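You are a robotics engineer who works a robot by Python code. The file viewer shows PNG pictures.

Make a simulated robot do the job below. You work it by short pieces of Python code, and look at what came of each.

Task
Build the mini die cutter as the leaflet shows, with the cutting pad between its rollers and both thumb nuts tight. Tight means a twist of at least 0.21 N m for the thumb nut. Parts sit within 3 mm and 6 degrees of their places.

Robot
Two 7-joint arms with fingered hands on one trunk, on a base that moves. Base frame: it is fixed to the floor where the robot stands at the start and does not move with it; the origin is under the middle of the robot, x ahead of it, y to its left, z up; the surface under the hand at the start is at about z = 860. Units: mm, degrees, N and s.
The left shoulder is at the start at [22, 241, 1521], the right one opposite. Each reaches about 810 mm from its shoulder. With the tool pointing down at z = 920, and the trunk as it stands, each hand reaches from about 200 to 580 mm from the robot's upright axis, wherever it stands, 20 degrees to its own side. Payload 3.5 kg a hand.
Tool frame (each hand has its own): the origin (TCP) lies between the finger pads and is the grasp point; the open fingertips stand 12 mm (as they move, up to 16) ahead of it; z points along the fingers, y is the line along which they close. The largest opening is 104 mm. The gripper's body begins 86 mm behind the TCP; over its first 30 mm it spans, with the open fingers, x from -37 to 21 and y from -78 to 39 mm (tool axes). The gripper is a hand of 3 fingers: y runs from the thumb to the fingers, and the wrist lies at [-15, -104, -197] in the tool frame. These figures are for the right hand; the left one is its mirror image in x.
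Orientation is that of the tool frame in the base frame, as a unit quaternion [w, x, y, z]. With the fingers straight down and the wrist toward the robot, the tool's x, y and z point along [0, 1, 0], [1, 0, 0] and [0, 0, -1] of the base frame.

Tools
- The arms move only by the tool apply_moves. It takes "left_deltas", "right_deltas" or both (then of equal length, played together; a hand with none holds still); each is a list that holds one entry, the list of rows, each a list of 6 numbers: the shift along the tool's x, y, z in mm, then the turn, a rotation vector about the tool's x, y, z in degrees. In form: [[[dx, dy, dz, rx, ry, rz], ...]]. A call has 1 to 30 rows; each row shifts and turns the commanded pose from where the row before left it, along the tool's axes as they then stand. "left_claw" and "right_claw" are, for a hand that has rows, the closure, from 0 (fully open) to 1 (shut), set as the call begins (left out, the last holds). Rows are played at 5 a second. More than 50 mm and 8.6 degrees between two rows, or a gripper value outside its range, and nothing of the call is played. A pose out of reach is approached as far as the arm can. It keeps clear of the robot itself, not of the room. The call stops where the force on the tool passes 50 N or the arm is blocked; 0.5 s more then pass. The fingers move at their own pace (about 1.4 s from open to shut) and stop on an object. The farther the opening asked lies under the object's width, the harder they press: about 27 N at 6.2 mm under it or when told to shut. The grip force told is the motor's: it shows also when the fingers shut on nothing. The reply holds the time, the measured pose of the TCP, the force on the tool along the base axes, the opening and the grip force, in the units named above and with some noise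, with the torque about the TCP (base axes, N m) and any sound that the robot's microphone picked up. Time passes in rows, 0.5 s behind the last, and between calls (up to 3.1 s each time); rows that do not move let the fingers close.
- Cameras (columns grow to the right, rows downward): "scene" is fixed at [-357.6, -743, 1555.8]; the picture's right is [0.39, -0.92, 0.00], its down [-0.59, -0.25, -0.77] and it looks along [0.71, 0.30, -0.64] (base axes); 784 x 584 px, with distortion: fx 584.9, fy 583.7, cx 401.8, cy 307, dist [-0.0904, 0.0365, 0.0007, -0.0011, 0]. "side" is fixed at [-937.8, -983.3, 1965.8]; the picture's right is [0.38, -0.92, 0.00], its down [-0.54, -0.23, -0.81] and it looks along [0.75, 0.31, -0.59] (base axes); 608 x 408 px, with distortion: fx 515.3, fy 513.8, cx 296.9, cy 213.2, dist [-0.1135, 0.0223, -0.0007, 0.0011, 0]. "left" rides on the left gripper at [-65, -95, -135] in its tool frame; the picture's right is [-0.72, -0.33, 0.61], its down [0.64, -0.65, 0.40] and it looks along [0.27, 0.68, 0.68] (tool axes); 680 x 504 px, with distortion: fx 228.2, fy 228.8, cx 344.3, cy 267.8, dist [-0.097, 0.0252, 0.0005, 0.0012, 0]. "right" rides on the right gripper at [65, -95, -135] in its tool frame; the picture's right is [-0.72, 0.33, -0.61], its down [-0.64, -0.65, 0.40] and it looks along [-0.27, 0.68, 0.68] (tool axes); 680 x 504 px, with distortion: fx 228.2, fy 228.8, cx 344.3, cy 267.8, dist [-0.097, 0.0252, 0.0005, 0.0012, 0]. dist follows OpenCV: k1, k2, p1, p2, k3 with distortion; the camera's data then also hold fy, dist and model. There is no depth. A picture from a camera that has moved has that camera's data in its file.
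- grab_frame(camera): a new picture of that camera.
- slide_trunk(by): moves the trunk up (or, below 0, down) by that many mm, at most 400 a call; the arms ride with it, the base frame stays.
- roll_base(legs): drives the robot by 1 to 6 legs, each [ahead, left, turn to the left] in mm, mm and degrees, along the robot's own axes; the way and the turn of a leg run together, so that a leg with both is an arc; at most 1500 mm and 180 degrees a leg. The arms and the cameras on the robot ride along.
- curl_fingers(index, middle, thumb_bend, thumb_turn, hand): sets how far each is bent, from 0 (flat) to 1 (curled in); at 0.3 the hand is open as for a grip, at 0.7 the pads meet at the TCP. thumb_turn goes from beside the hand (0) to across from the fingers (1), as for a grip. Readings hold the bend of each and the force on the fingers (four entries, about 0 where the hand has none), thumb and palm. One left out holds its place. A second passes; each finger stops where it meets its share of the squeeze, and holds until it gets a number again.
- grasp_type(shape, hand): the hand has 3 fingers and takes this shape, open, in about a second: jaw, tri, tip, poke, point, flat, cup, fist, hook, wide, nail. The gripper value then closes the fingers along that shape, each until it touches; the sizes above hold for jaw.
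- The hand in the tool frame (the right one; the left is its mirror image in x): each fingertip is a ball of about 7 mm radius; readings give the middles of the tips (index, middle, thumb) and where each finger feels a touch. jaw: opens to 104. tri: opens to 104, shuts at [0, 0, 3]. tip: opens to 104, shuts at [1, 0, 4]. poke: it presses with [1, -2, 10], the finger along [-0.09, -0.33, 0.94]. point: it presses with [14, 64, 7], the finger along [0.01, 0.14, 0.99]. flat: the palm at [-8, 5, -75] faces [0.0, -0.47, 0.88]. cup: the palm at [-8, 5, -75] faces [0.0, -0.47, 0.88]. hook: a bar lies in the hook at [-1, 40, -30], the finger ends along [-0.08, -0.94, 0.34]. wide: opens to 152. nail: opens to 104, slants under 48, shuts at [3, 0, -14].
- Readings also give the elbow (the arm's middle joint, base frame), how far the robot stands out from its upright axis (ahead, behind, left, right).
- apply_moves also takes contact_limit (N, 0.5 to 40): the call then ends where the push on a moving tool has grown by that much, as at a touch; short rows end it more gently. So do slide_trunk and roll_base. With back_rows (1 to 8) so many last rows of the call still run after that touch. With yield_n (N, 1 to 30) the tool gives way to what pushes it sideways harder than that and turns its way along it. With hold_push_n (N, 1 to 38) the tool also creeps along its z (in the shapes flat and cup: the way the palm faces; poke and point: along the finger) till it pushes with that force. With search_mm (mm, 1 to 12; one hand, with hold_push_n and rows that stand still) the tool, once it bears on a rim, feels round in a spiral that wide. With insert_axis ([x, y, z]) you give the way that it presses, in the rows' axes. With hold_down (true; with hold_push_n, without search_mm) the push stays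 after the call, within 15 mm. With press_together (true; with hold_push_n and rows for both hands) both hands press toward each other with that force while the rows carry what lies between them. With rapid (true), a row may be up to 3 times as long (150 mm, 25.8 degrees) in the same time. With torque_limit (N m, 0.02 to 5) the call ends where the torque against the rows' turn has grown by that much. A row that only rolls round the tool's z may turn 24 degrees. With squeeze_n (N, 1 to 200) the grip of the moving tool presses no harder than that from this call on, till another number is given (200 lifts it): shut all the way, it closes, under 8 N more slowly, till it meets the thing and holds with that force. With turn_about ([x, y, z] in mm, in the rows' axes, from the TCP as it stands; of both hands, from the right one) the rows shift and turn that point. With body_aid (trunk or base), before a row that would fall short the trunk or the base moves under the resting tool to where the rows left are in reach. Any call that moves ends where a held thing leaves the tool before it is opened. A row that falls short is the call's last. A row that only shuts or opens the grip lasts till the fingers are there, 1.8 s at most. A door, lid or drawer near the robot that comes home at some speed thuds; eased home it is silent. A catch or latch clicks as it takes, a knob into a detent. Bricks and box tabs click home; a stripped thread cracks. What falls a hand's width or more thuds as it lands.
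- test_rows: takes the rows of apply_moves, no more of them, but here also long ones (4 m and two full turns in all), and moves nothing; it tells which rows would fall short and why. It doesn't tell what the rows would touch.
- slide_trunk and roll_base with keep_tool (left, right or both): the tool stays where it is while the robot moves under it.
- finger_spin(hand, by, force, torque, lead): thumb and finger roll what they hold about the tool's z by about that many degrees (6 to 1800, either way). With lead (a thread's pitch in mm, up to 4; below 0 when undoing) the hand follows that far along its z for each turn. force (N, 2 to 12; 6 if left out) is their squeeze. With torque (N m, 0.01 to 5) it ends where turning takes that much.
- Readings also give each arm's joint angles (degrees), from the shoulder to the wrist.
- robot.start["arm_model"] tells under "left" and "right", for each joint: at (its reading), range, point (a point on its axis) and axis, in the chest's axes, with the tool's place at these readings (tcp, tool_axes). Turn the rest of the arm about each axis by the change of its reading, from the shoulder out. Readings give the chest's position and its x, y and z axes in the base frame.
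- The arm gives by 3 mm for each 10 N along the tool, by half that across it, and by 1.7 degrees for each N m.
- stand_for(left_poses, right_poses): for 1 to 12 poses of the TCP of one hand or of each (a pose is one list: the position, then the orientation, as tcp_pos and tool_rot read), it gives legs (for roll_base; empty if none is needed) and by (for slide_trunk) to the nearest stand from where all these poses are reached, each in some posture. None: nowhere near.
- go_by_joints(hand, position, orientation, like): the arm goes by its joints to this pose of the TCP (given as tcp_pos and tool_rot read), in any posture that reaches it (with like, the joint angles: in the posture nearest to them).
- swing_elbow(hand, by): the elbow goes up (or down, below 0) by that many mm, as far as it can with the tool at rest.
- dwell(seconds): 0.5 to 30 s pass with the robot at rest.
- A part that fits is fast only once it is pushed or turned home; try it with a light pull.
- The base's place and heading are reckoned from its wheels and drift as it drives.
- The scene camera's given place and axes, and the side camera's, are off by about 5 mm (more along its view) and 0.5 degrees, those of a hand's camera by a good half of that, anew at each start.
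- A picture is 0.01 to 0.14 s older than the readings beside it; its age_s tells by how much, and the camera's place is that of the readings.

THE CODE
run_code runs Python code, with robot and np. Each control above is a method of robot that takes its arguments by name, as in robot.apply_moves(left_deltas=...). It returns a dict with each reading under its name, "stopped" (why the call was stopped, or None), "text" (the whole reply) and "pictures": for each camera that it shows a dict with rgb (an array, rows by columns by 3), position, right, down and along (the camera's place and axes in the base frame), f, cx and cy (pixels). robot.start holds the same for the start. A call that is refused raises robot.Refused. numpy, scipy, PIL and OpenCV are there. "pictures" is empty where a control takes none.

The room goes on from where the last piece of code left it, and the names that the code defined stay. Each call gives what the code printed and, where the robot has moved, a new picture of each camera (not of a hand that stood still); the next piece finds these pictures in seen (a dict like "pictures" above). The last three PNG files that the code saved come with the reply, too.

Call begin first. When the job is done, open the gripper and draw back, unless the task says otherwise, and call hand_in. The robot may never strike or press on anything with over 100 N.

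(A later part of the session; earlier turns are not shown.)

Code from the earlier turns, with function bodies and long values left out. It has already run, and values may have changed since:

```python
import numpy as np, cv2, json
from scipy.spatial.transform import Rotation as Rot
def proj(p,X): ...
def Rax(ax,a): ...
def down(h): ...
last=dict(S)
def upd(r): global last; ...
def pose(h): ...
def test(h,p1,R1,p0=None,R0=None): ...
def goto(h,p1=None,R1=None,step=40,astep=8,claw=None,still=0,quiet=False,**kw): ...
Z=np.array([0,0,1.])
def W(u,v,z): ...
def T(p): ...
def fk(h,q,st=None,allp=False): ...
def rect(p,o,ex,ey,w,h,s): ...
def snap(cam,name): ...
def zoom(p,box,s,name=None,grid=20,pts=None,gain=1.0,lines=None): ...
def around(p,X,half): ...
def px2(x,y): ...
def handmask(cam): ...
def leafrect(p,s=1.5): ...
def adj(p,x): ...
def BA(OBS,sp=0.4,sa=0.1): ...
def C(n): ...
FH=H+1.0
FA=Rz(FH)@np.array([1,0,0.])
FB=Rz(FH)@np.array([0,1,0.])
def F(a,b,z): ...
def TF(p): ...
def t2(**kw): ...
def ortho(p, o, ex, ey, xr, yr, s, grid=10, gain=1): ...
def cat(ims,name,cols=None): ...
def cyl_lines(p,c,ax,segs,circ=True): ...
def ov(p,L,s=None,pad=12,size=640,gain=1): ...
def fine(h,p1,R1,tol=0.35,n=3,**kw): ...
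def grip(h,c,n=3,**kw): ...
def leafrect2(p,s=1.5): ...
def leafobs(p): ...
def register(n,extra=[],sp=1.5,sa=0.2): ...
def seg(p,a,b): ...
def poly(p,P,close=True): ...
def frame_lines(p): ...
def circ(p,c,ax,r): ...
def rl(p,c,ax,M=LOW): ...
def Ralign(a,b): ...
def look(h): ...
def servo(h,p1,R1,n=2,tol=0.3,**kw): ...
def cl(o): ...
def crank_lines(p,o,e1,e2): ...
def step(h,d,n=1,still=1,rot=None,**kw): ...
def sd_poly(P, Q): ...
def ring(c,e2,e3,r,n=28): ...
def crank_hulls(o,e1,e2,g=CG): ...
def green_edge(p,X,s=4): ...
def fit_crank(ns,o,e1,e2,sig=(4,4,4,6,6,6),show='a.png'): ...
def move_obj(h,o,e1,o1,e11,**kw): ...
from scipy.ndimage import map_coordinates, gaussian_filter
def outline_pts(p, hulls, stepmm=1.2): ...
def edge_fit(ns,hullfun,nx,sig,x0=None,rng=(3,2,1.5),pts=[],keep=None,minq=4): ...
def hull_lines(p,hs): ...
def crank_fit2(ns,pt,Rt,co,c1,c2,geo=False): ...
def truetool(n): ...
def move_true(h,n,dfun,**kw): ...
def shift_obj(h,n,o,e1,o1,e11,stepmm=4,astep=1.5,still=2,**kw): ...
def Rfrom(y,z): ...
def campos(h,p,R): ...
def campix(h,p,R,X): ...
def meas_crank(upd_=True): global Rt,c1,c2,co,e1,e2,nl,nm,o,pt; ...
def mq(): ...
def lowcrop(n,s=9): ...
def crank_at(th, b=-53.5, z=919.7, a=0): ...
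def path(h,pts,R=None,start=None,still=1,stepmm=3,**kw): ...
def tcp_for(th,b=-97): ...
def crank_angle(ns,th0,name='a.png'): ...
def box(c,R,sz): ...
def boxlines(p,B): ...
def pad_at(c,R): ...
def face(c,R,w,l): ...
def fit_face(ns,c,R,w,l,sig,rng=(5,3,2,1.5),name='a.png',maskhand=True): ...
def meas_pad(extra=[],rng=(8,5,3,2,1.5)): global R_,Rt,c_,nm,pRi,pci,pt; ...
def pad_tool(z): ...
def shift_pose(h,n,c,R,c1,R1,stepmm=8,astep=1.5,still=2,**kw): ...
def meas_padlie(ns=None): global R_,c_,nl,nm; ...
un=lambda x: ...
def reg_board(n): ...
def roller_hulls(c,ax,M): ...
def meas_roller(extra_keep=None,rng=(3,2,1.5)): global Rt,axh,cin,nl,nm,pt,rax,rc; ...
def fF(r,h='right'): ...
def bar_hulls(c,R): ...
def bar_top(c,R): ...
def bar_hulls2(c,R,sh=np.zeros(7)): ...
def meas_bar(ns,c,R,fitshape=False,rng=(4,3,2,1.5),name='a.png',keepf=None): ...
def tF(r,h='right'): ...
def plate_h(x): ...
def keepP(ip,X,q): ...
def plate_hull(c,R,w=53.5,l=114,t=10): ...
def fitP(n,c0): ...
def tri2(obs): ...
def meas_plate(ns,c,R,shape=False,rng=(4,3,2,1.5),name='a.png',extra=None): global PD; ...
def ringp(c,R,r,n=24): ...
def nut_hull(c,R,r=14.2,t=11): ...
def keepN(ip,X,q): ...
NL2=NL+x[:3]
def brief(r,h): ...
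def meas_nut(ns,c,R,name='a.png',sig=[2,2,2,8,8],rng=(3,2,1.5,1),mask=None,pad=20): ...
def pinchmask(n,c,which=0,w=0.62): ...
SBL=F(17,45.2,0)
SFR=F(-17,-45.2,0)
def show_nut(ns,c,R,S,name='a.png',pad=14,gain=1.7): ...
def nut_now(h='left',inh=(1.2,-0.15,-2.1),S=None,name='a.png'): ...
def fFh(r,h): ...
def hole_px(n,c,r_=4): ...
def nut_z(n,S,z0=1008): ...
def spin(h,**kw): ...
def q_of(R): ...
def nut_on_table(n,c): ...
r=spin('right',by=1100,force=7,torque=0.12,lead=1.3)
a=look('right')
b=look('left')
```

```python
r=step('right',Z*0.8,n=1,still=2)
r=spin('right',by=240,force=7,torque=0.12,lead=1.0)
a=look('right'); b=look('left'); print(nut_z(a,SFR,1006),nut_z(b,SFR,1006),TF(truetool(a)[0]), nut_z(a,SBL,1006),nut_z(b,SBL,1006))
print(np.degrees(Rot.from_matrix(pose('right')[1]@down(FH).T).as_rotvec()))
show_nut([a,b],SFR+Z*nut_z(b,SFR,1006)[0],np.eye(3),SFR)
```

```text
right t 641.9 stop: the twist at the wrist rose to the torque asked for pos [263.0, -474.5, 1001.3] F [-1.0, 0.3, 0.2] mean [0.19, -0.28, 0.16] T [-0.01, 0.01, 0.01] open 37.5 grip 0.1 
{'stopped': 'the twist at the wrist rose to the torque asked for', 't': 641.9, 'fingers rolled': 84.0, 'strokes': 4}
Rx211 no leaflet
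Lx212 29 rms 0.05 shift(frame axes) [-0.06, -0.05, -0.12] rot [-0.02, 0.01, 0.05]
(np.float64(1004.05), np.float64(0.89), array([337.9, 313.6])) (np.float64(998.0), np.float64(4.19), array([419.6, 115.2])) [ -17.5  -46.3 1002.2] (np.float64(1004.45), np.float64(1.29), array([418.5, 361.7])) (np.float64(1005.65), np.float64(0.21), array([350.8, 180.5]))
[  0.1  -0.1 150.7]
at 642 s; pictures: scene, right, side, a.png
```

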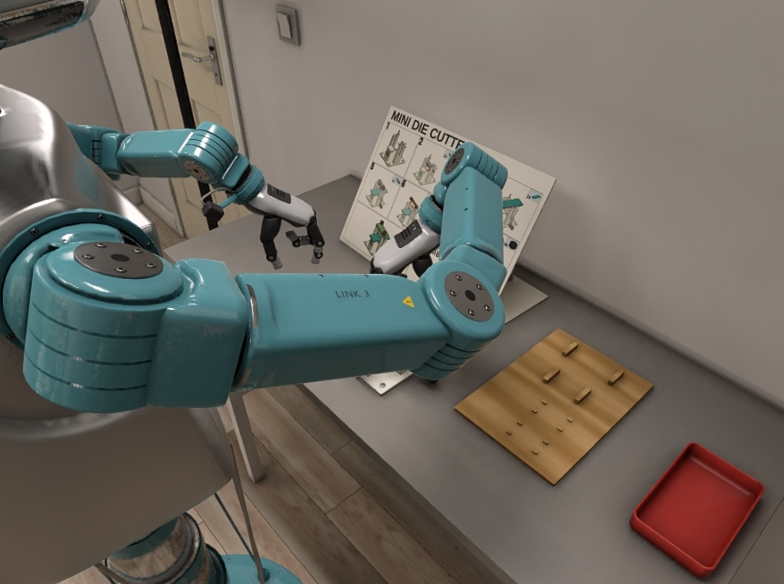

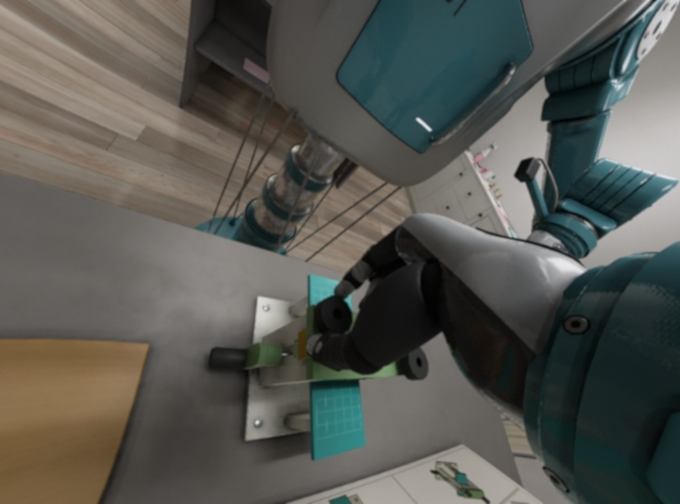

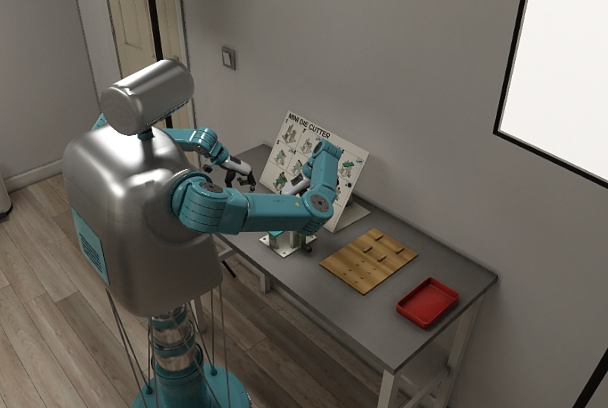

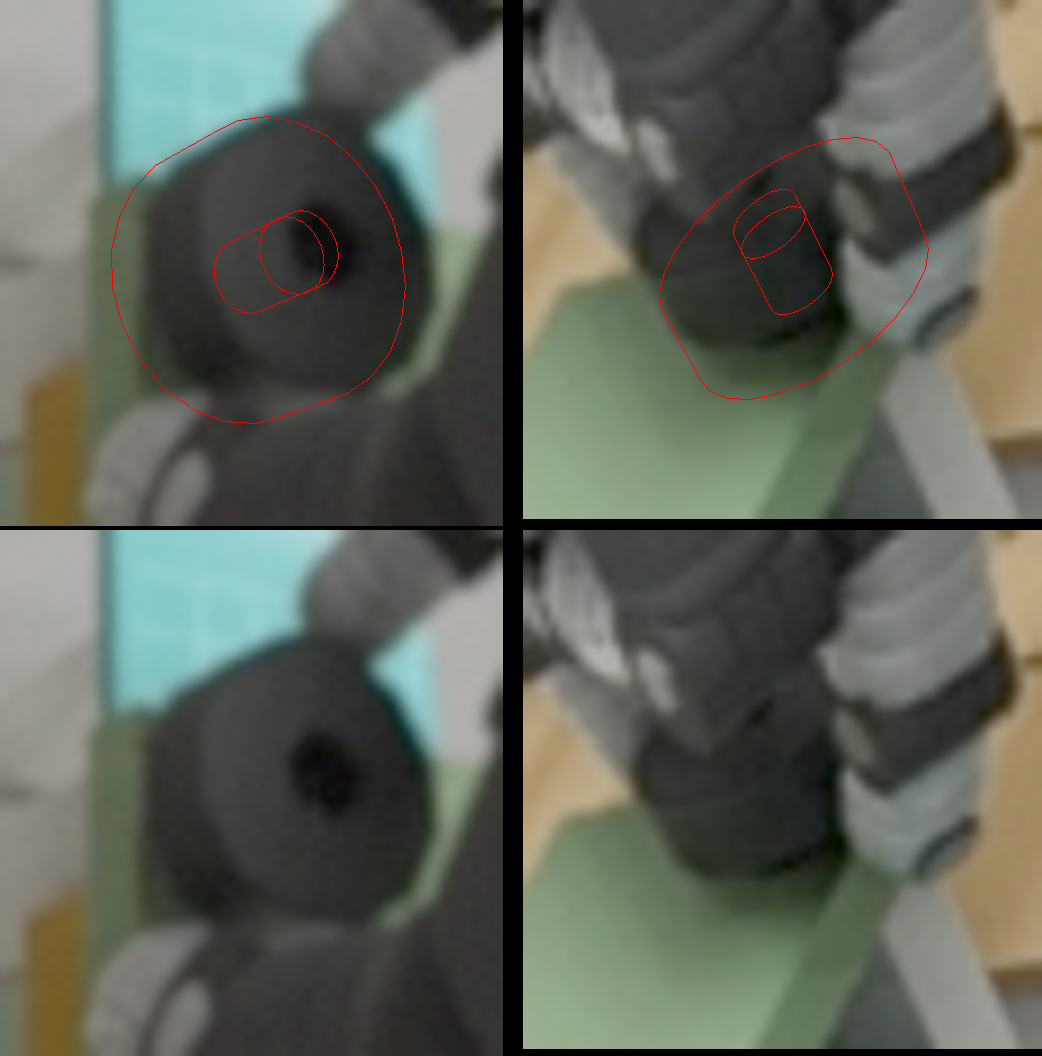

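```python
r=grip('right',cl(46),n=4)
r=step('right',Z*38,n=5,still=0,contact_limit=4); brief(r,'right')
print(test('right',SFR+Z*1042,down(FH+100)))
r=goto('right',SFR+Z*1042,down(FH+100),astep=5)
r=goto('right',SFR+Z*1042,down(FH+55),astep=5,still=1)
r=upd(robot.grasp_type(shape='tri',hand='right')); print(r['right_fingertips'])
r=grip('right',cl(42),n=6)
a=look('right'); b=look('left'); print(nut_z(a,SFR,1006),nut_z(b,SFR,1006),TF(truetool(a)[0]), nut_z(a,SBL,1006),nut_z(b,SBL,1006))
show_nut([a,b],SFR+Z*1005.6,np.eye(3),SFR)
print(last["right joints allow a turn about the tool's z of"])
```

```text
right t 643.1 stop: None pos [263.0, -474.5, 1001.3] F [0.1, 0.5, -0.5] mean [-0.11, 0.01, 0.08] T [0.0, 0.02, -0.01] open 46.2 grip 0.0 
   tips [[-0.6, 29.8, 3.4], [-9.2, -4.7, -47.2], [-0.3, -30.2, 3.2]] ff [0.1, 0.1, 0.1, 0.0, 0.1, 0.0]
right t 645.0 stop: None pos [262.0, -473.1, 1040.0] F [-0.7, 0.7, 0.5] mean None T [0.0, 0.02, -0.01] open 46.2 grip 0.0 
every row is in reach
right fingertips at the last pose, as now bent (base frame): [[270.0, -447.0, 1038.0], [270.0, -482.0, 1089.0], [255.0, -506.0, 1039.0]]
right t 647.6 stop: None pos [262.4, -476.2, 1042.7] F [0.8, -0.9, 0.5] mean None T [0.04, 0.02, 0.03] open 46.2 grip 0.1 
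   err [ 0.2 -1.6  0.7] ang [-0.  -0.1 -0. ]
right t 649.8 stop: None pos [262.3, -473.6, 1040.4] F [0.4, 0.1, 0.5] mean None T [0.04, 0.01, -0.02] open 46.2 grip 0.1 
   err [ 0.1  1.  -1.6] ang [ 0.1  0.2 -0.1]
[[7.8, 60.0, 2.7], [-8.9, 53.6, 5.3], [-0.6, -58.9, 1.4]]
right t 653.2 stop: None pos [262.3, -473.5, 1040.3] F [0.5, 0.0, -0.3] mean [-0.01, -0.04, 0.07] T [0.02, 0.02, 0.0] open 42.0 grip 0.1 
   tips [[8.2, 28.3, 3.7], [-8.6, 28.2, 3.8], [0.2, -29.6, 2.9]] ff [0.1, 0.0, 0.1, 0.0, 0.0, 0.1]
Rx213 14 rms 0.12 shift(frame axes) [0.59, 0.56, -0.61] rot [-0.05, -0.03, 0.05]
Lx214 29 rms 0.05 shift(frame axes) [-0.08, -0.07, -0.13] rot [-0.02, 0.01, 0.06]
(np.float64(1007.3), np.float64(0.57), array([312.4, 324.4])) (np.float64(1006.15), np.float64(0.21), array([412., 109.])) [ -17.4  -44.8 1041.4] (np.float64(1005.0), np.float64(0.28), array([330.4, 243.5])) (np.float64(1005.65), np.float64(0.19), array([350.8, 180.5]))
[150.0, -180.0]
at 653 s; pictures: scene, right, side, a.png
```

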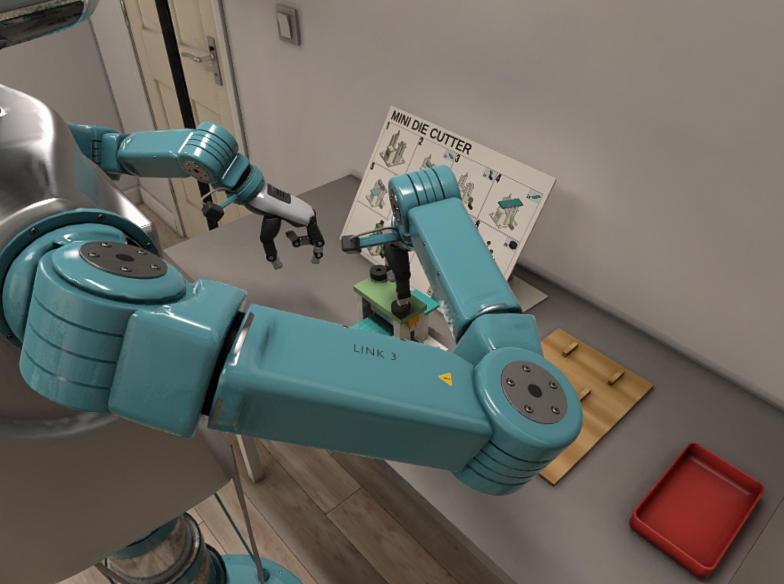

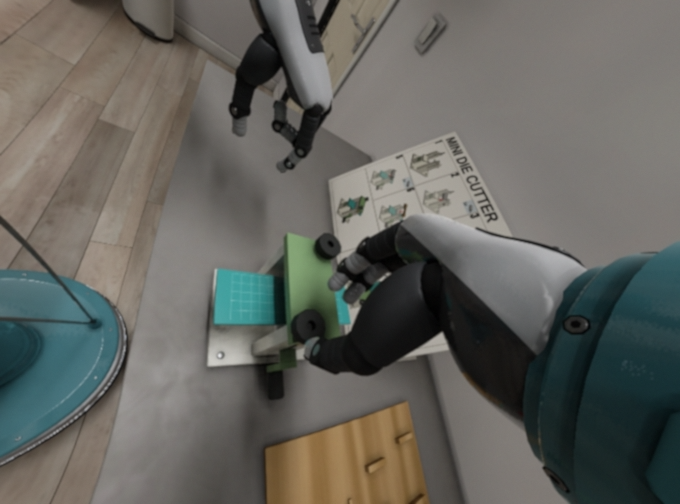

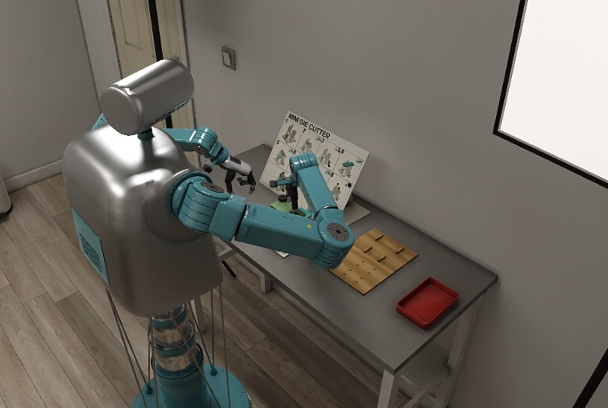

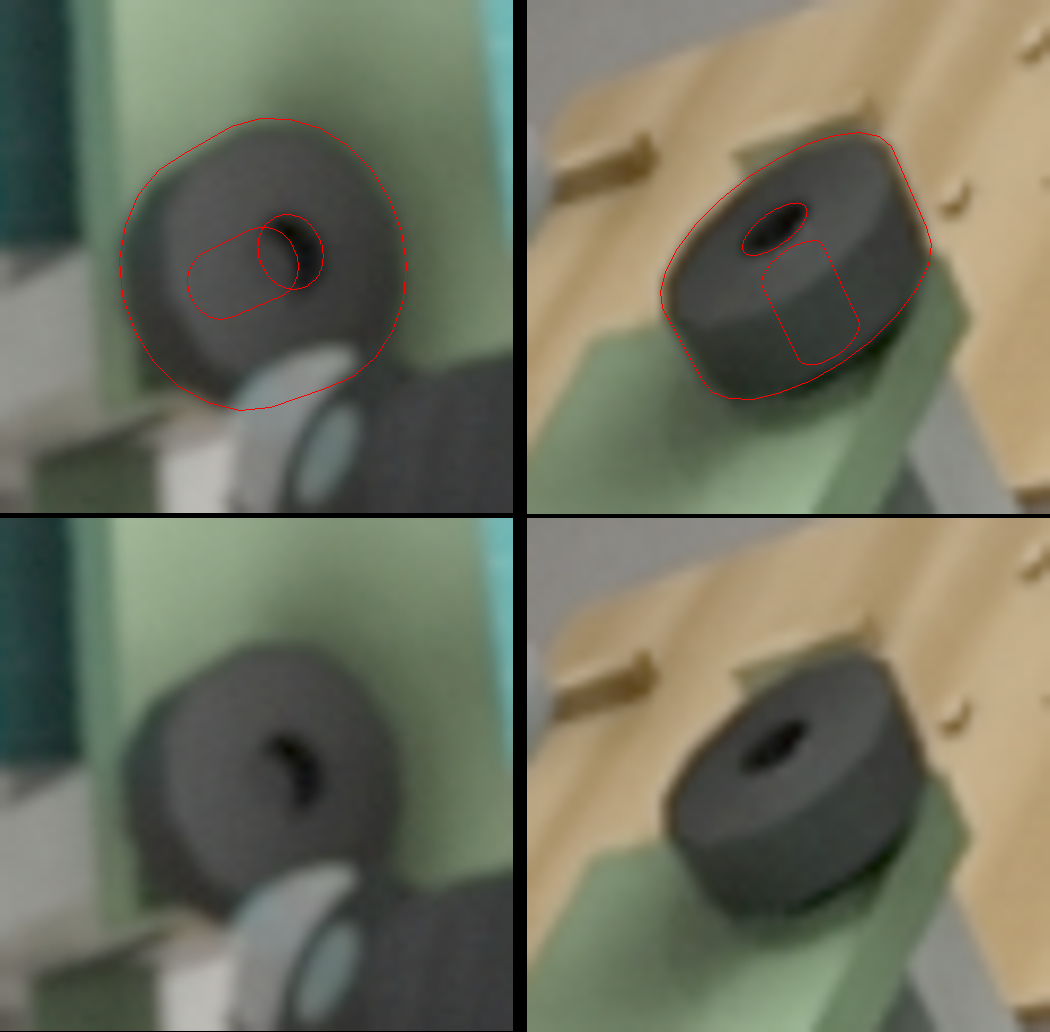

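```python
pt,Rt=truetool(a)
r=step('right',SFR+Z*1003.9-pt,n=7,still=3,contact_limit=3); brief(r,'right')
a=look('right'); pt,Rt=truetool(a); print('nut in tool',(SFR+Z*1005.6-pt)@Rt)
def tq(h,n=6):
    A=[];Fs=[]
    for k in range(n):
        r=upd(robot.dwell(seconds=0.5)); A.append(r[h+'_ft_torque']); Fs.append(r[h+'_mean force'] if h+'_mean force' in r else r[h+'_ft_force'])
    return np.mean(A,0),np.mean(Fs,0),np.std(A,0)[2]
z0=tq('right',8); print('zero',np.round(z0[0],3).tolist(),z0[1],z0[2])
r=grip('right',1.0,n=6,squeeze_n=8)
r=grip('right',1.0,n=4,squeeze_n=24); print(r.get('right_touch'))
t1=tq('right',4); print(np.round(t1[0],3).tolist(),t1[1])
a0=look('right'); b0=look('left')
show_nut([a0,b0],SFR+Z*1005.6,np.eye(3),SFR,pad=20)
```

```text
right t 655.5 stop: None pos [263.0, -474.6, 1002.7] F [0.6, 0.1, 0.1] mean [0.11, 0.01, -0.03] T [-0.02, -0.03, 0.03] open 42.0 grip 0.0 
Rx215 20 rms 0.1 shift(frame axes) [1.03, 1.11, -0.36] rot [-0.04, -0.01, 0.05]
nut in tool [ 1.2 -1.1 -2.7]
zero [-0.003, 0.003, -0.009] [-0.   0.2  0.1] 0.009270248108869578
right t 662.0 stop: None pos [263.1, -474.4, 1002.6] F [0.1, 1.3, 0.3] mean [0.33, 0.53, -0.04] T [0.0, -0.01, -0.01] open 22.4 grip 8.4 
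   tips [[8.5, 18.4, 3.7], [-9.9, 18.1, 3.9], [0.1, -19.1, 3.7]] ff [4.0, 4.1, 0.0, 0.0, 6.7, 0.0]
right t 662.9 stop: None pos [263.0, -474.3, 1002.7] F [-0.1, 2.2, 0.1] mean [0.29, 1.21, 0.06] T [0.04, -0.01, -0.01] open 18.7 grip 24.3 
   tips [[7.8, 16.4, 3.8], [-8.4, 17.3, 3.7], [0.8, -18.4, 2.9]] ff [10.7, 12.3, 0.0, 0.0, 21.9, 0.1]
[[7.5, 13.4, 2.9], [-8.1, 13.0, 4.0], [0.1, -13.1, 3.7]]
[0.008, -0.042, -0.0] [0.  1.4 0.3]
Rx216 20 rms 0.11 shift(frame axes) [1.04, 1.1, -0.31] rot [-0.04, -0.01, 0.05]
Lx217 29 rms 0.05 shift(frame axes) [-0.13, -0.03, -0.14] rot [-0.02, 0.02, 0.05]
at 665 s; pictures: scene, right, side, a.png
```

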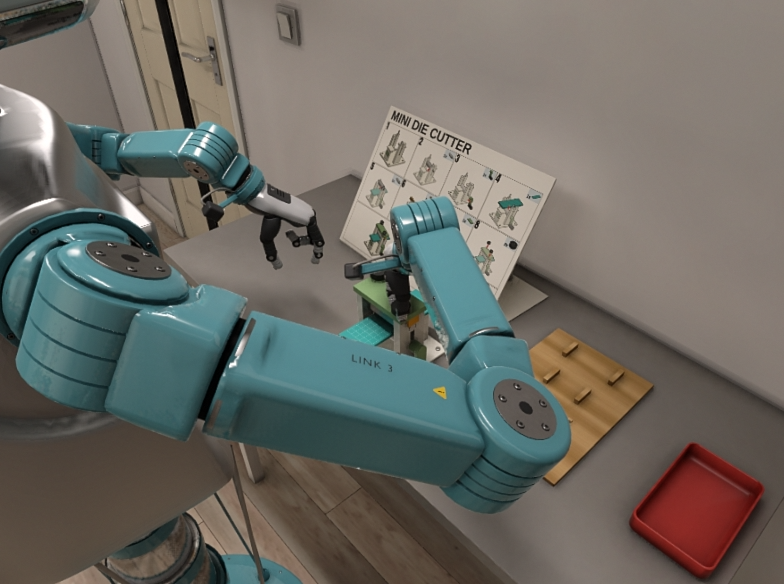

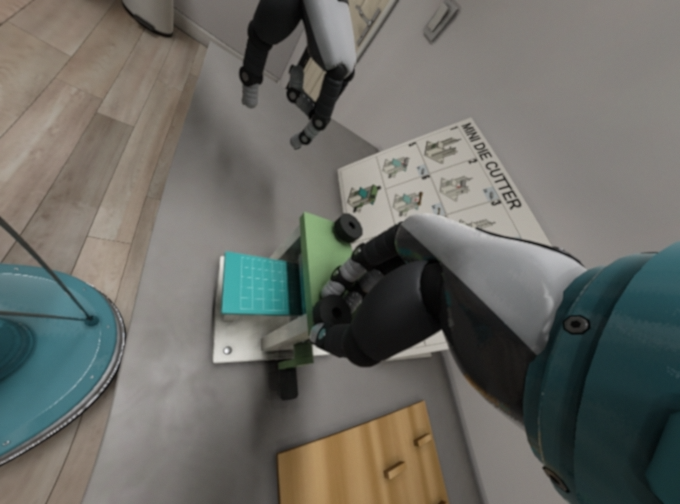

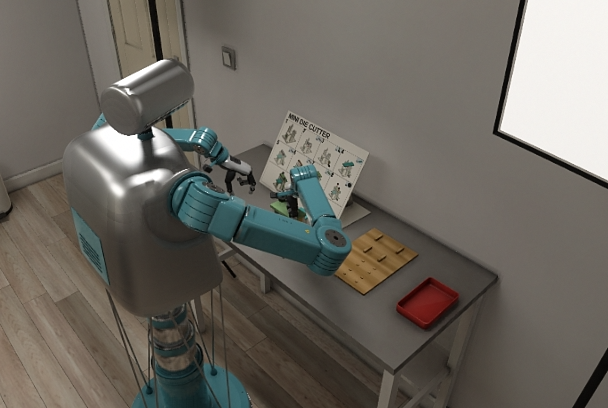

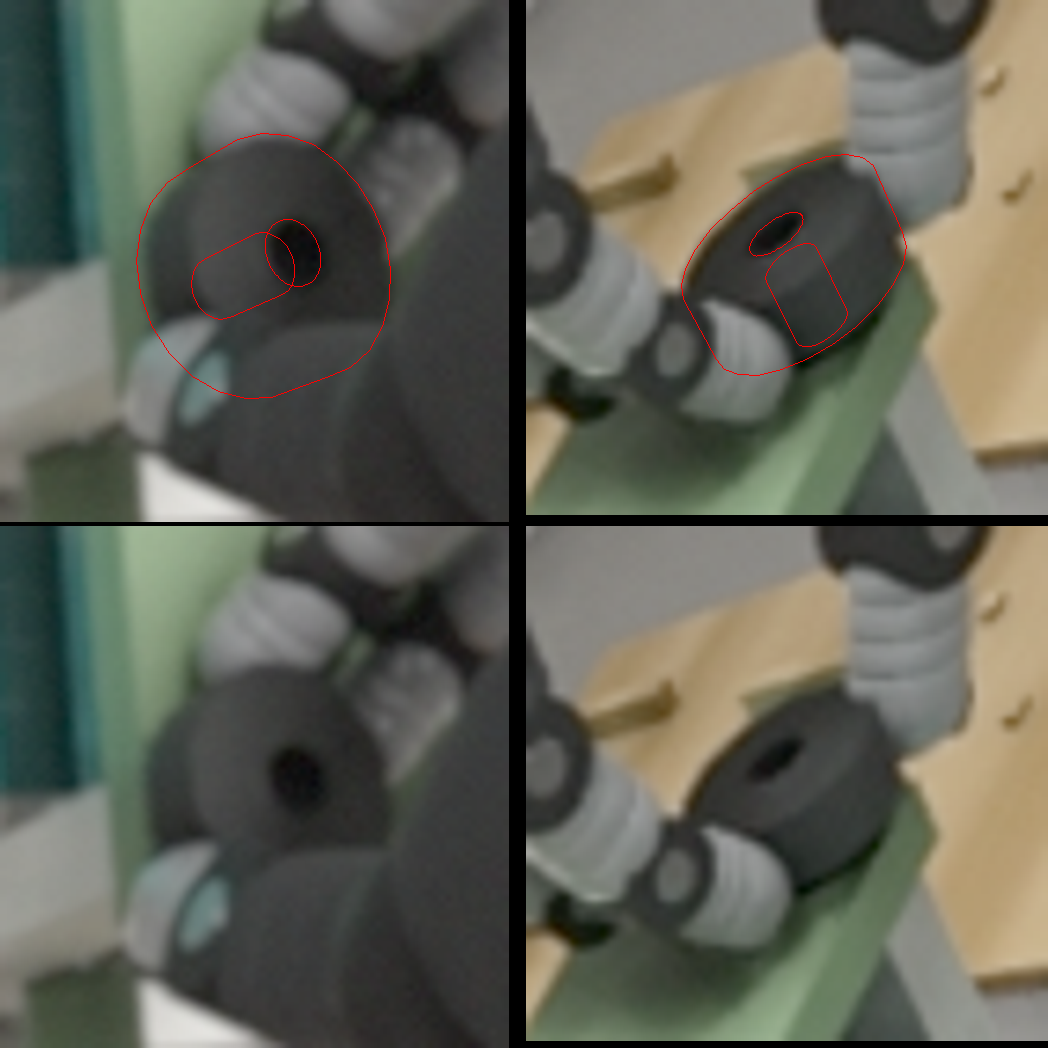

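```python
def hd_of(h):
    R=pose(h)[1]; return np.degrees(np.arctan2(R[:,1]@FB,R[:,1]@FA))
def tighten(h,target,maxdeg,d=3,n=3):
    tot=0; log=[]
    while tot<maxdeg:
        r=upd(robot.apply_moves(**{h+'_deltas':[[[0,0,0,0,0,d/2.]]*2+[[0.]*6]*1]})); tot+=d
        t0=r[h+'_ft_torque'][2]; hs=r.get('heard'); t,f,_=tq(h,n); tz=(t[2]*n+t0)/(n+1)
        print(tot,'hd %.1f'%hd_of(h),'first %.2f'%t0,'Tz %.3f'%tz,'F',f,'tips',[x[:2] for x in last[h+'_fingertips']],'grip',last[h+'_grasp_force'],r['stopped'] or '',hs or '')
        log.append(tz)
        if tz>=target or r['stopped'] or hs or np.linalg.norm(f)>15: break
    return log
log=tighten('right',0.27,36)
a1=look('right'); b1=look('left')
show_nut([a1,b1],SFR+Z*1005.6,np.eye(3),SFR,pad=20)
```

```text
3 hd 52.2 first 0.02 Tz 0.010 F [-0.6  1.2  0. ] tips [[8.9, 16.1], [-8.4, 17.3], [0.7, -18.7]] grip 24.4  
6 hd 48.9 first 0.07 Tz 0.077 F [-0.   2.6 -0. ] tips [[8.6, 15.8], [-8.3, 16.9], [-0.6, -17.8]] grip 24.4  
9 hd 46.4 first 0.21 Tz 0.195 F [ 0.7  3.9 -0. ] tips [[8.6, 15.8], [-8.4, 17.8], [-0.1, -18.6]] grip 23.7  
12 hd 43.8 first 0.34 Tz 0.302 F [1.5 3.4 0.3] tips [[9.4, 15.6], [-8.4, 17.8], [0.2, -18.1]] grip 24.6  
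Rx218 28 rms 0.08 shift(frame axes) [0.92, 1.23, -0.31] rot [-0.01, -0.02, 0.05]
Lx219 29 rms 0.05 shift(frame axes) [-0.05, -0.02, -0.12] rot [-0.02, 0.01, 0.05]
at 674 s; pictures: scene, right, side, a.png
```

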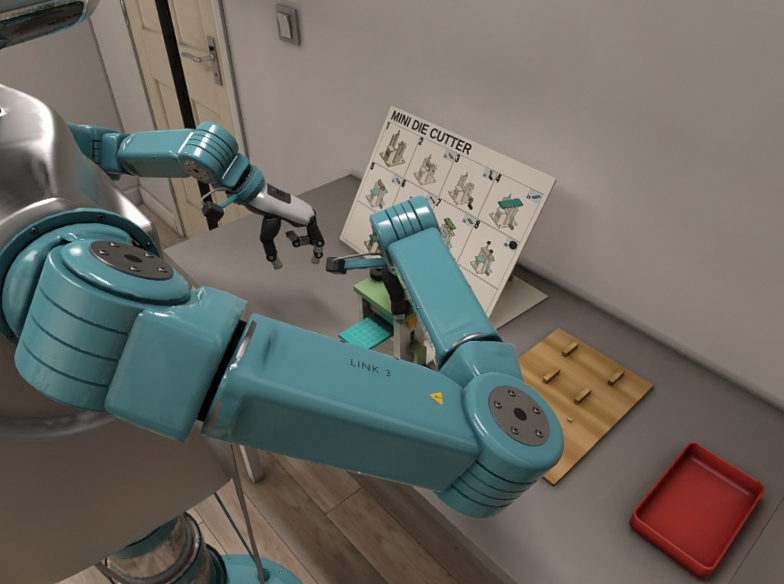

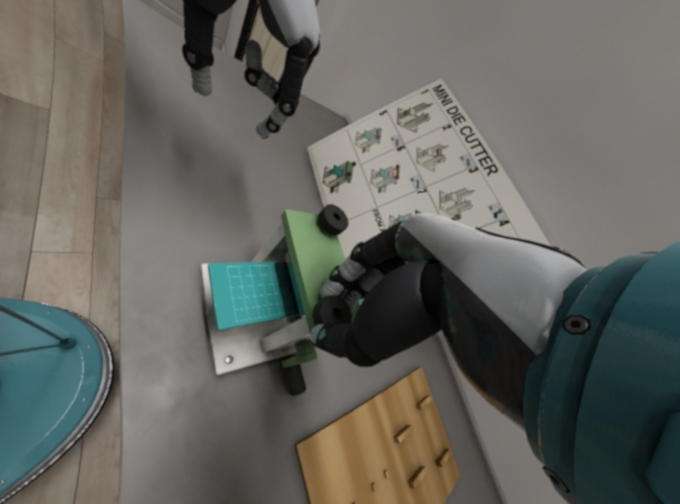

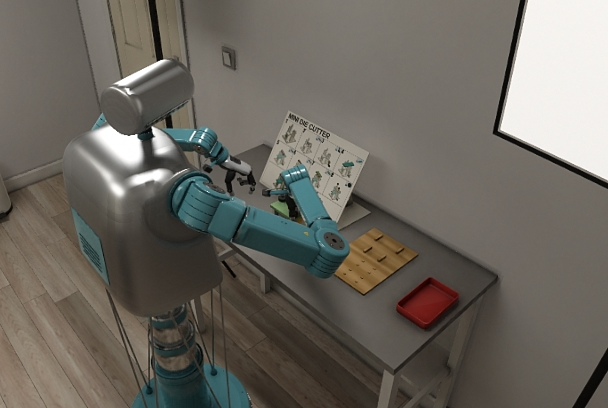

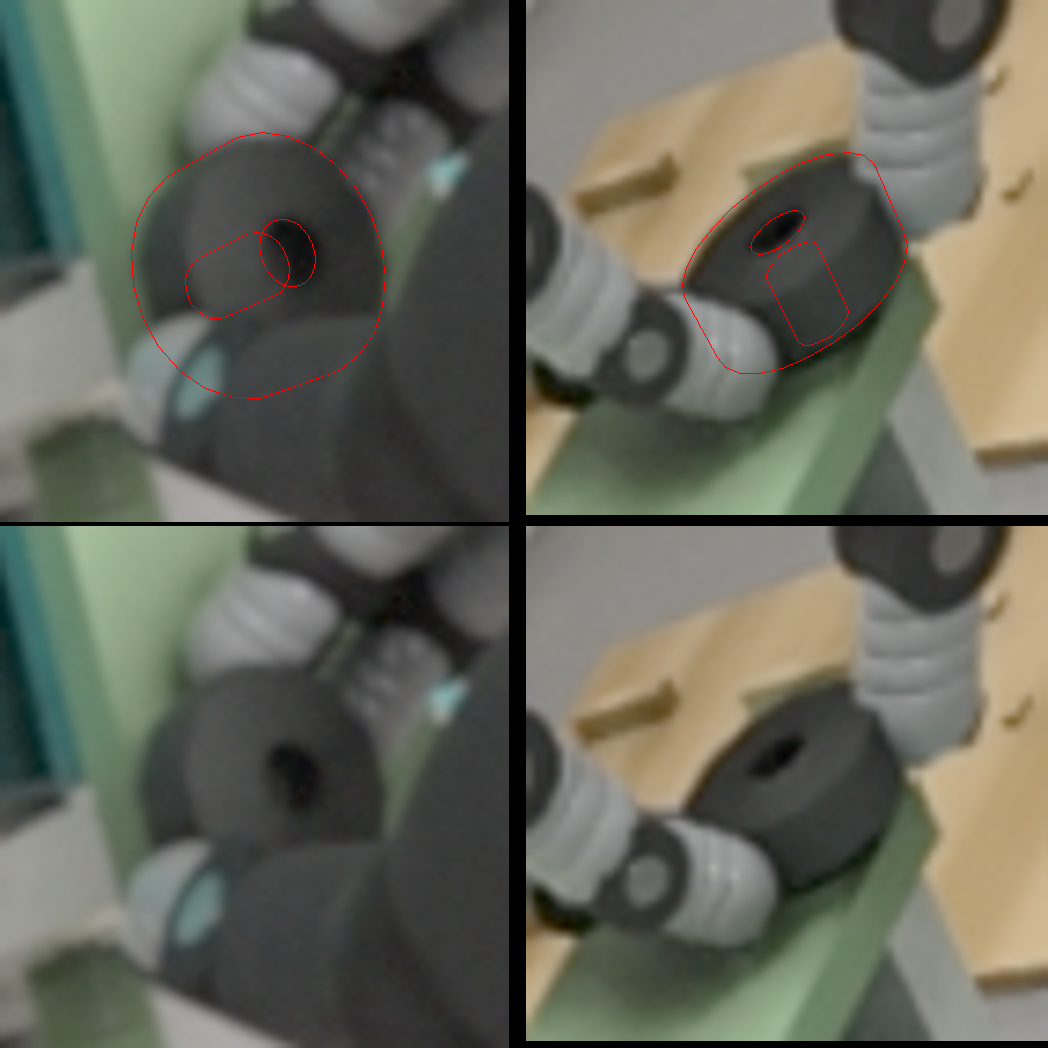

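```python
t,f,s=tq('right',8); print('held torque',np.round(t,3).tolist(),f,s)
r=upd(robot.apply_moves(right_deltas=[[[0,0,0,0,0,-2.]]*3+[[0.]*6]])); print(tq('right',2)[0].round(2).tolist())
r=grip('right',1.0,n=3,squeeze_n=4)
r=grip('right',cl(46),n=5)
r=step('right',Z*38,n=5,still=2,contact_limit=4); brief(r,'right')
b2=look('left')
def crop(n,c,w=22,s=12): 
    q=proj(C(n),c)[0].round(); return zoom(C(n),(q[0]-w,q[1]-w,q[0]+w,q[1]+w),s,grid=0,gain=2.2)
cat([crop(n,SFR+Z*1000) for n in ('Lx210','Lx214',b2)],'a.png')
```

```text
held torque [-0.001, 0.0, 0.245] [ 0.8  0.5 -0.2] 0.03674234614174767
[0.0, 0.0, 0.08]
right t 681.3 stop: None pos [262.6, -473.6, 1002.6] F [-0.8, 1.5, 0.6] mean [0.14, 0.75, 0.05] T [0.01, -0.01, -0.06] open 21.5 grip 4.6 
   tips [[7.4, 17.3, 3.8], [-9.0, 17.1, 3.8], [1.1, -19.5, 2.7]] ff [4.4, 4.2, 0.0, 0.1, 5.5, 0.1]
right t 683.5 stop: None pos [263.0, -475.5, 1003.3] F [-0.2, 0.0, -0.8] mean [0.22, 0.67, -0.08] T [-0.02, 0.0, 0.01] open 46.7 grip 0.0 
   tips [[8.2, 29.9, 3.5], [-9.0, 30.0, 2.9], [-0.6, -30.7, 2.8]] ff [0.0, 0.1, 0.1, 0.1, 0.0, 0.1]
right t 685.6 stop: None pos [261.8, -474.2, 1041.5] F [0.3, 0.4, 1.0] mean [-0.3, 0.12, -0.13] T [0.01, 0.01, -0.01] open 46.7 grip 0.0 
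Lx220 29 rms 0.05 shift(frame axes) [-0.08, -0.03, -0.13] rot [-0.02, 0.01, 0.05]
at 686 s; pictures: scene, right, side, a.png
```

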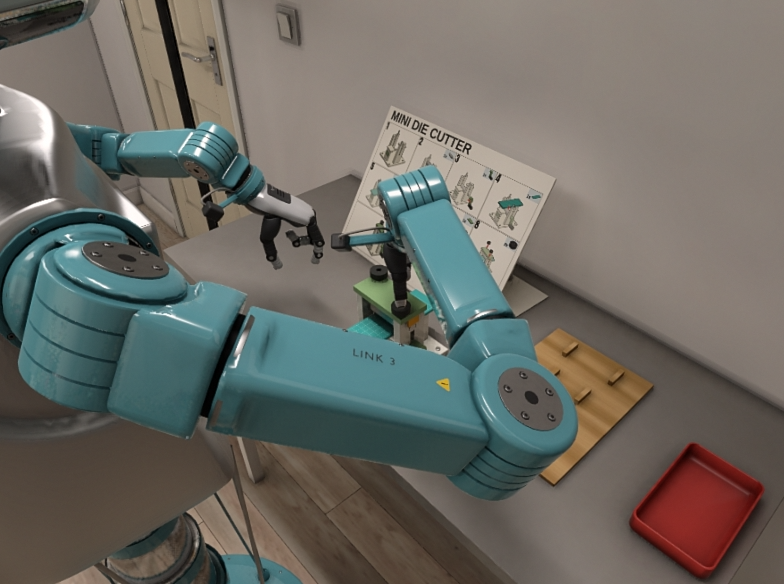

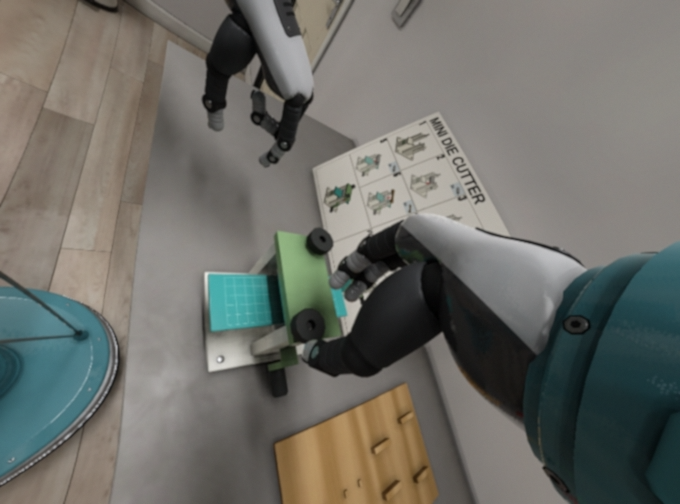

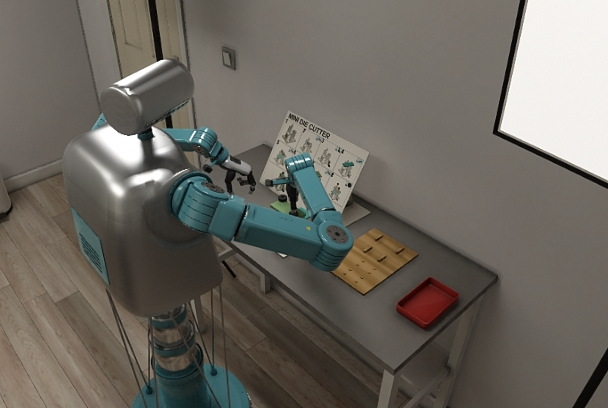

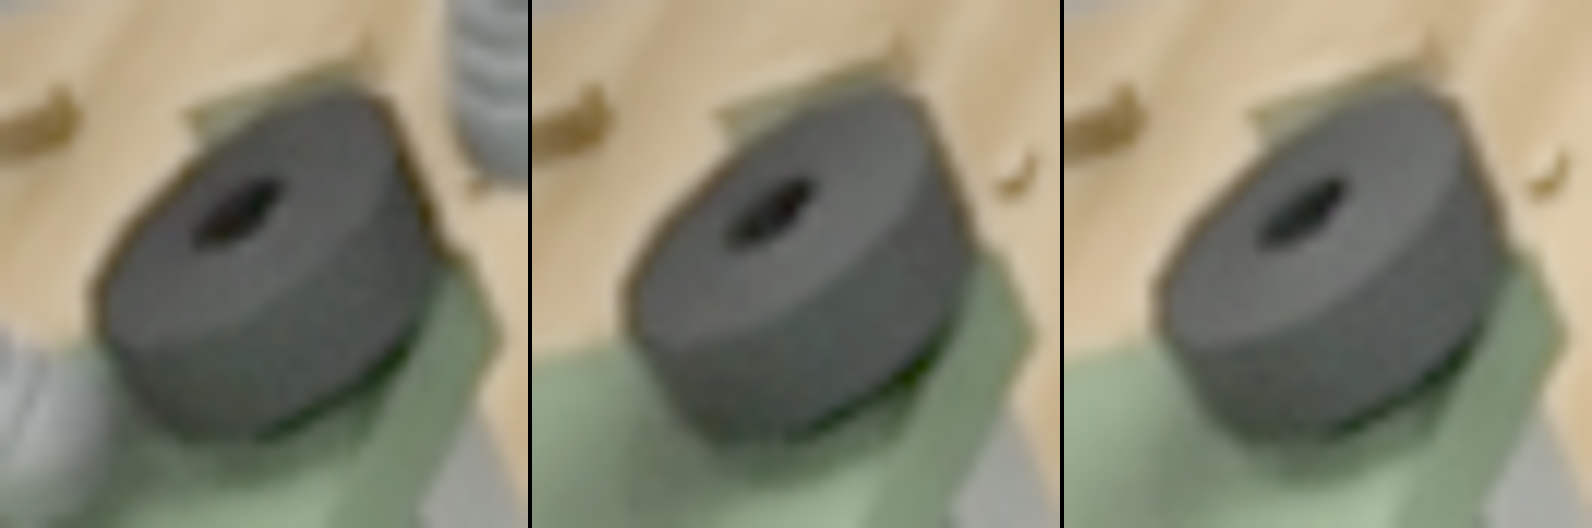

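```python
def gon(c,th,r,t,N=12):
    P=np.array([[np.cos(np.radians(FH+th+360/N*k)),np.sin(np.radians(FH+th+360/N*k)),0] for k in range(N)])*r
    return [np.vstack([c+P,c+P-Z*t])]
def edge_pts(n,c,R_=2.0,keep=None):
    p=C(n); im=gaussian_filter(p['rgb'].astype('f4').mean(-1),0.4)
    out=[]
    # top rim, all round, as radius vs angle on the top plane
    th=np.radians(np.arange(0,360,2.)); rs=np.arange(11.5,17.6,0.05)
    X=c+(np.cos(th)[:,None,None]*FA+np.sin(th)[:,None,None]*FB)*rs[None,:,None]
    q=proj(p,X.reshape(-1,3)).reshape(len(th),len(rs),2); I=map_coordinates(im,[q[...,1],q[...,0]],order=3)
    g=np.abs(np.gradient(gaussian_filter(I,(0.7,4)),axis=1)); k=g.argmax(1)
    return np.degrees(th),rs[k],g.max(1)*20,I
def facet(n,c,N=12,sel=None,verbose=True):
    th,r,g,I=edge_pts(n,c); ok=(r>12)&(r<17)&(g>1.5)
    if sel is not None: ok&=sel(th)
    t=np.radians(th[ok]); y=r[ok]; w=np.sqrt(np.minimum(g[ok],15))
    A=np.c_[np.ones_like(t),np.cos(t),np.sin(t),np.cos(2*t),np.sin(2*t),np.cos(3*t),np.sin(3*t),np.cos(N*t),np.sin(N*t)]
    ww=w.copy()
    for it in range(6):
        x=np.linalg.lstsq(A*ww[:,None],y*ww,rcond=None)[0]; e=y-A@x; ww=w/np.sqrt(1+(e/0.15)**2)**1.0
    return round(np.degrees(np.arctan2(x[-1],x[-2]))/N%(360/N),2),round(np.hypot(x[-1],x[-2]),3),round(x[0],2),int(ok.sum())
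for N in (8,10,12,14,16): print(N,facet('Lx176',NL2,N),facet('Lx177',NL2,N))
for n in ('Lx210','Lx214','Lx217','Lx219',b2): print(n,facet(n,SFR+Z*1005.6),facet(n,SBL+Z*1005.6))
```

```text
8 (np.float64(43.55), np.float64(0.086), np.float64(14.69), 170) (np.float64(27.62), np.float64(0.053), np.float64(14.67), 160)
10 (np.float64(4.74), np.float64(0.056), np.float64(14.73), 170) (np.float64(4.86), np.float64(0.08), np.float64(14.67), 160)
12 (np.float64(10.63), np.float64(0.158), np.float64(14.7), 170) (np.float64(10.82), np.float64(0.098), np.float64(14.68), 160)
14 (np.float64(12.27), np.float64(0.028), np.float64(14.72), 170) (np.float64(12.26), np.float64(0.064), np.float64(14.67), 160)
16 (np.float64(8.85), np.float64(0.035), np.float64(14.72), 170) (np.float64(9.97), np.float64(0.062), np.float64(14.69), 160)
Lx210 (np.float64(16.23), np.float64(0.163), np.float64(14.68), 156) (np.float64(0.58), np.float64(0.154), np.float64(14.64), 172)
Lx214 (np.float64(13.86), np.float64(0.167), np.float64(14.64), 155) (np.float64(0.66), np.float64(0.169), np.float64(14.63), 172)
Lx217 (np.float64(12.97), np.float64(0.149), np.float64(14.57), 145) (np.float64(29.92), np.float64(0.177), np.float64(14.69), 172)
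Lx219 (np.float64(12.33), np.float64(0.256), np.float64(14.55), 154) (np.float64(0.77), np.float64(0.117), np.float64(14.63), 171)
Lx220 (np.float64(14.45), np.float64(0.165), np.float64(14.65), 154) (np.float64(0.45), np.float64(0.171), np.float64(14.66), 172)
at 686 s; pictures: none, as the robot has not moved
```

```python
r=goto('right',SBL+Z*1042,down(FH+45),step=15,claw=cl(42),still=3)
a=look('right'); pt,Rt=truetool(a); print(TF(pt))
r=step('right',SBL+Z*1004.3-pt,n=7,still=3,contact_limit=3); brief(r,'right')
a=look('right'); pt,Rt=truetool(a); print('nut in tool',(SBL+Z*1005.6-pt)@Rt)
b=look('left')
show_nut([a,b],SBL+Z*1005.6,np.eye(3),SBL,pad=20)
```

```text
right t 687.7 stop: None pos [329.8, -405.8, 1041.8] F [0.2, 0.1, -1.0] mean [0.04, -0.3, -0.3] T [0.0, -0.01, 0.02] open 42.0 grip 0.0 
   err [-0.2  0.1 -0.2] ang [0.1 0.5 0.3]
Rx221 11 rms 0.11 shift(frame axes) [0.71, 0.25, -0.52] rot [-0.07, -0.02, 0.02]
[  17.1   44.2 1041.7]
right t 689.9 stop: None pos [330.8, -405.6, 1004.2] F [-0.2, -0.2, -0.1] mean [0.04, -0.02, -0.09] T [0.03, 0.02, -0.01] open 42.0 grip 0.0 
Rx222 18 rms 0.1 shift(frame axes) [0.85, 0.18, -0.82] rot [-0.09, -0.07, 0.06]
nut in tool [ 0.1 -1.2 -1.6]
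Lx223 19 rms 0.66 shift(frame axes) [-0.57, 0.17, -0.02] rot [-0.04, 0.02, 0.13]
at 690 s; pictures: scene, right, side, a.png
```

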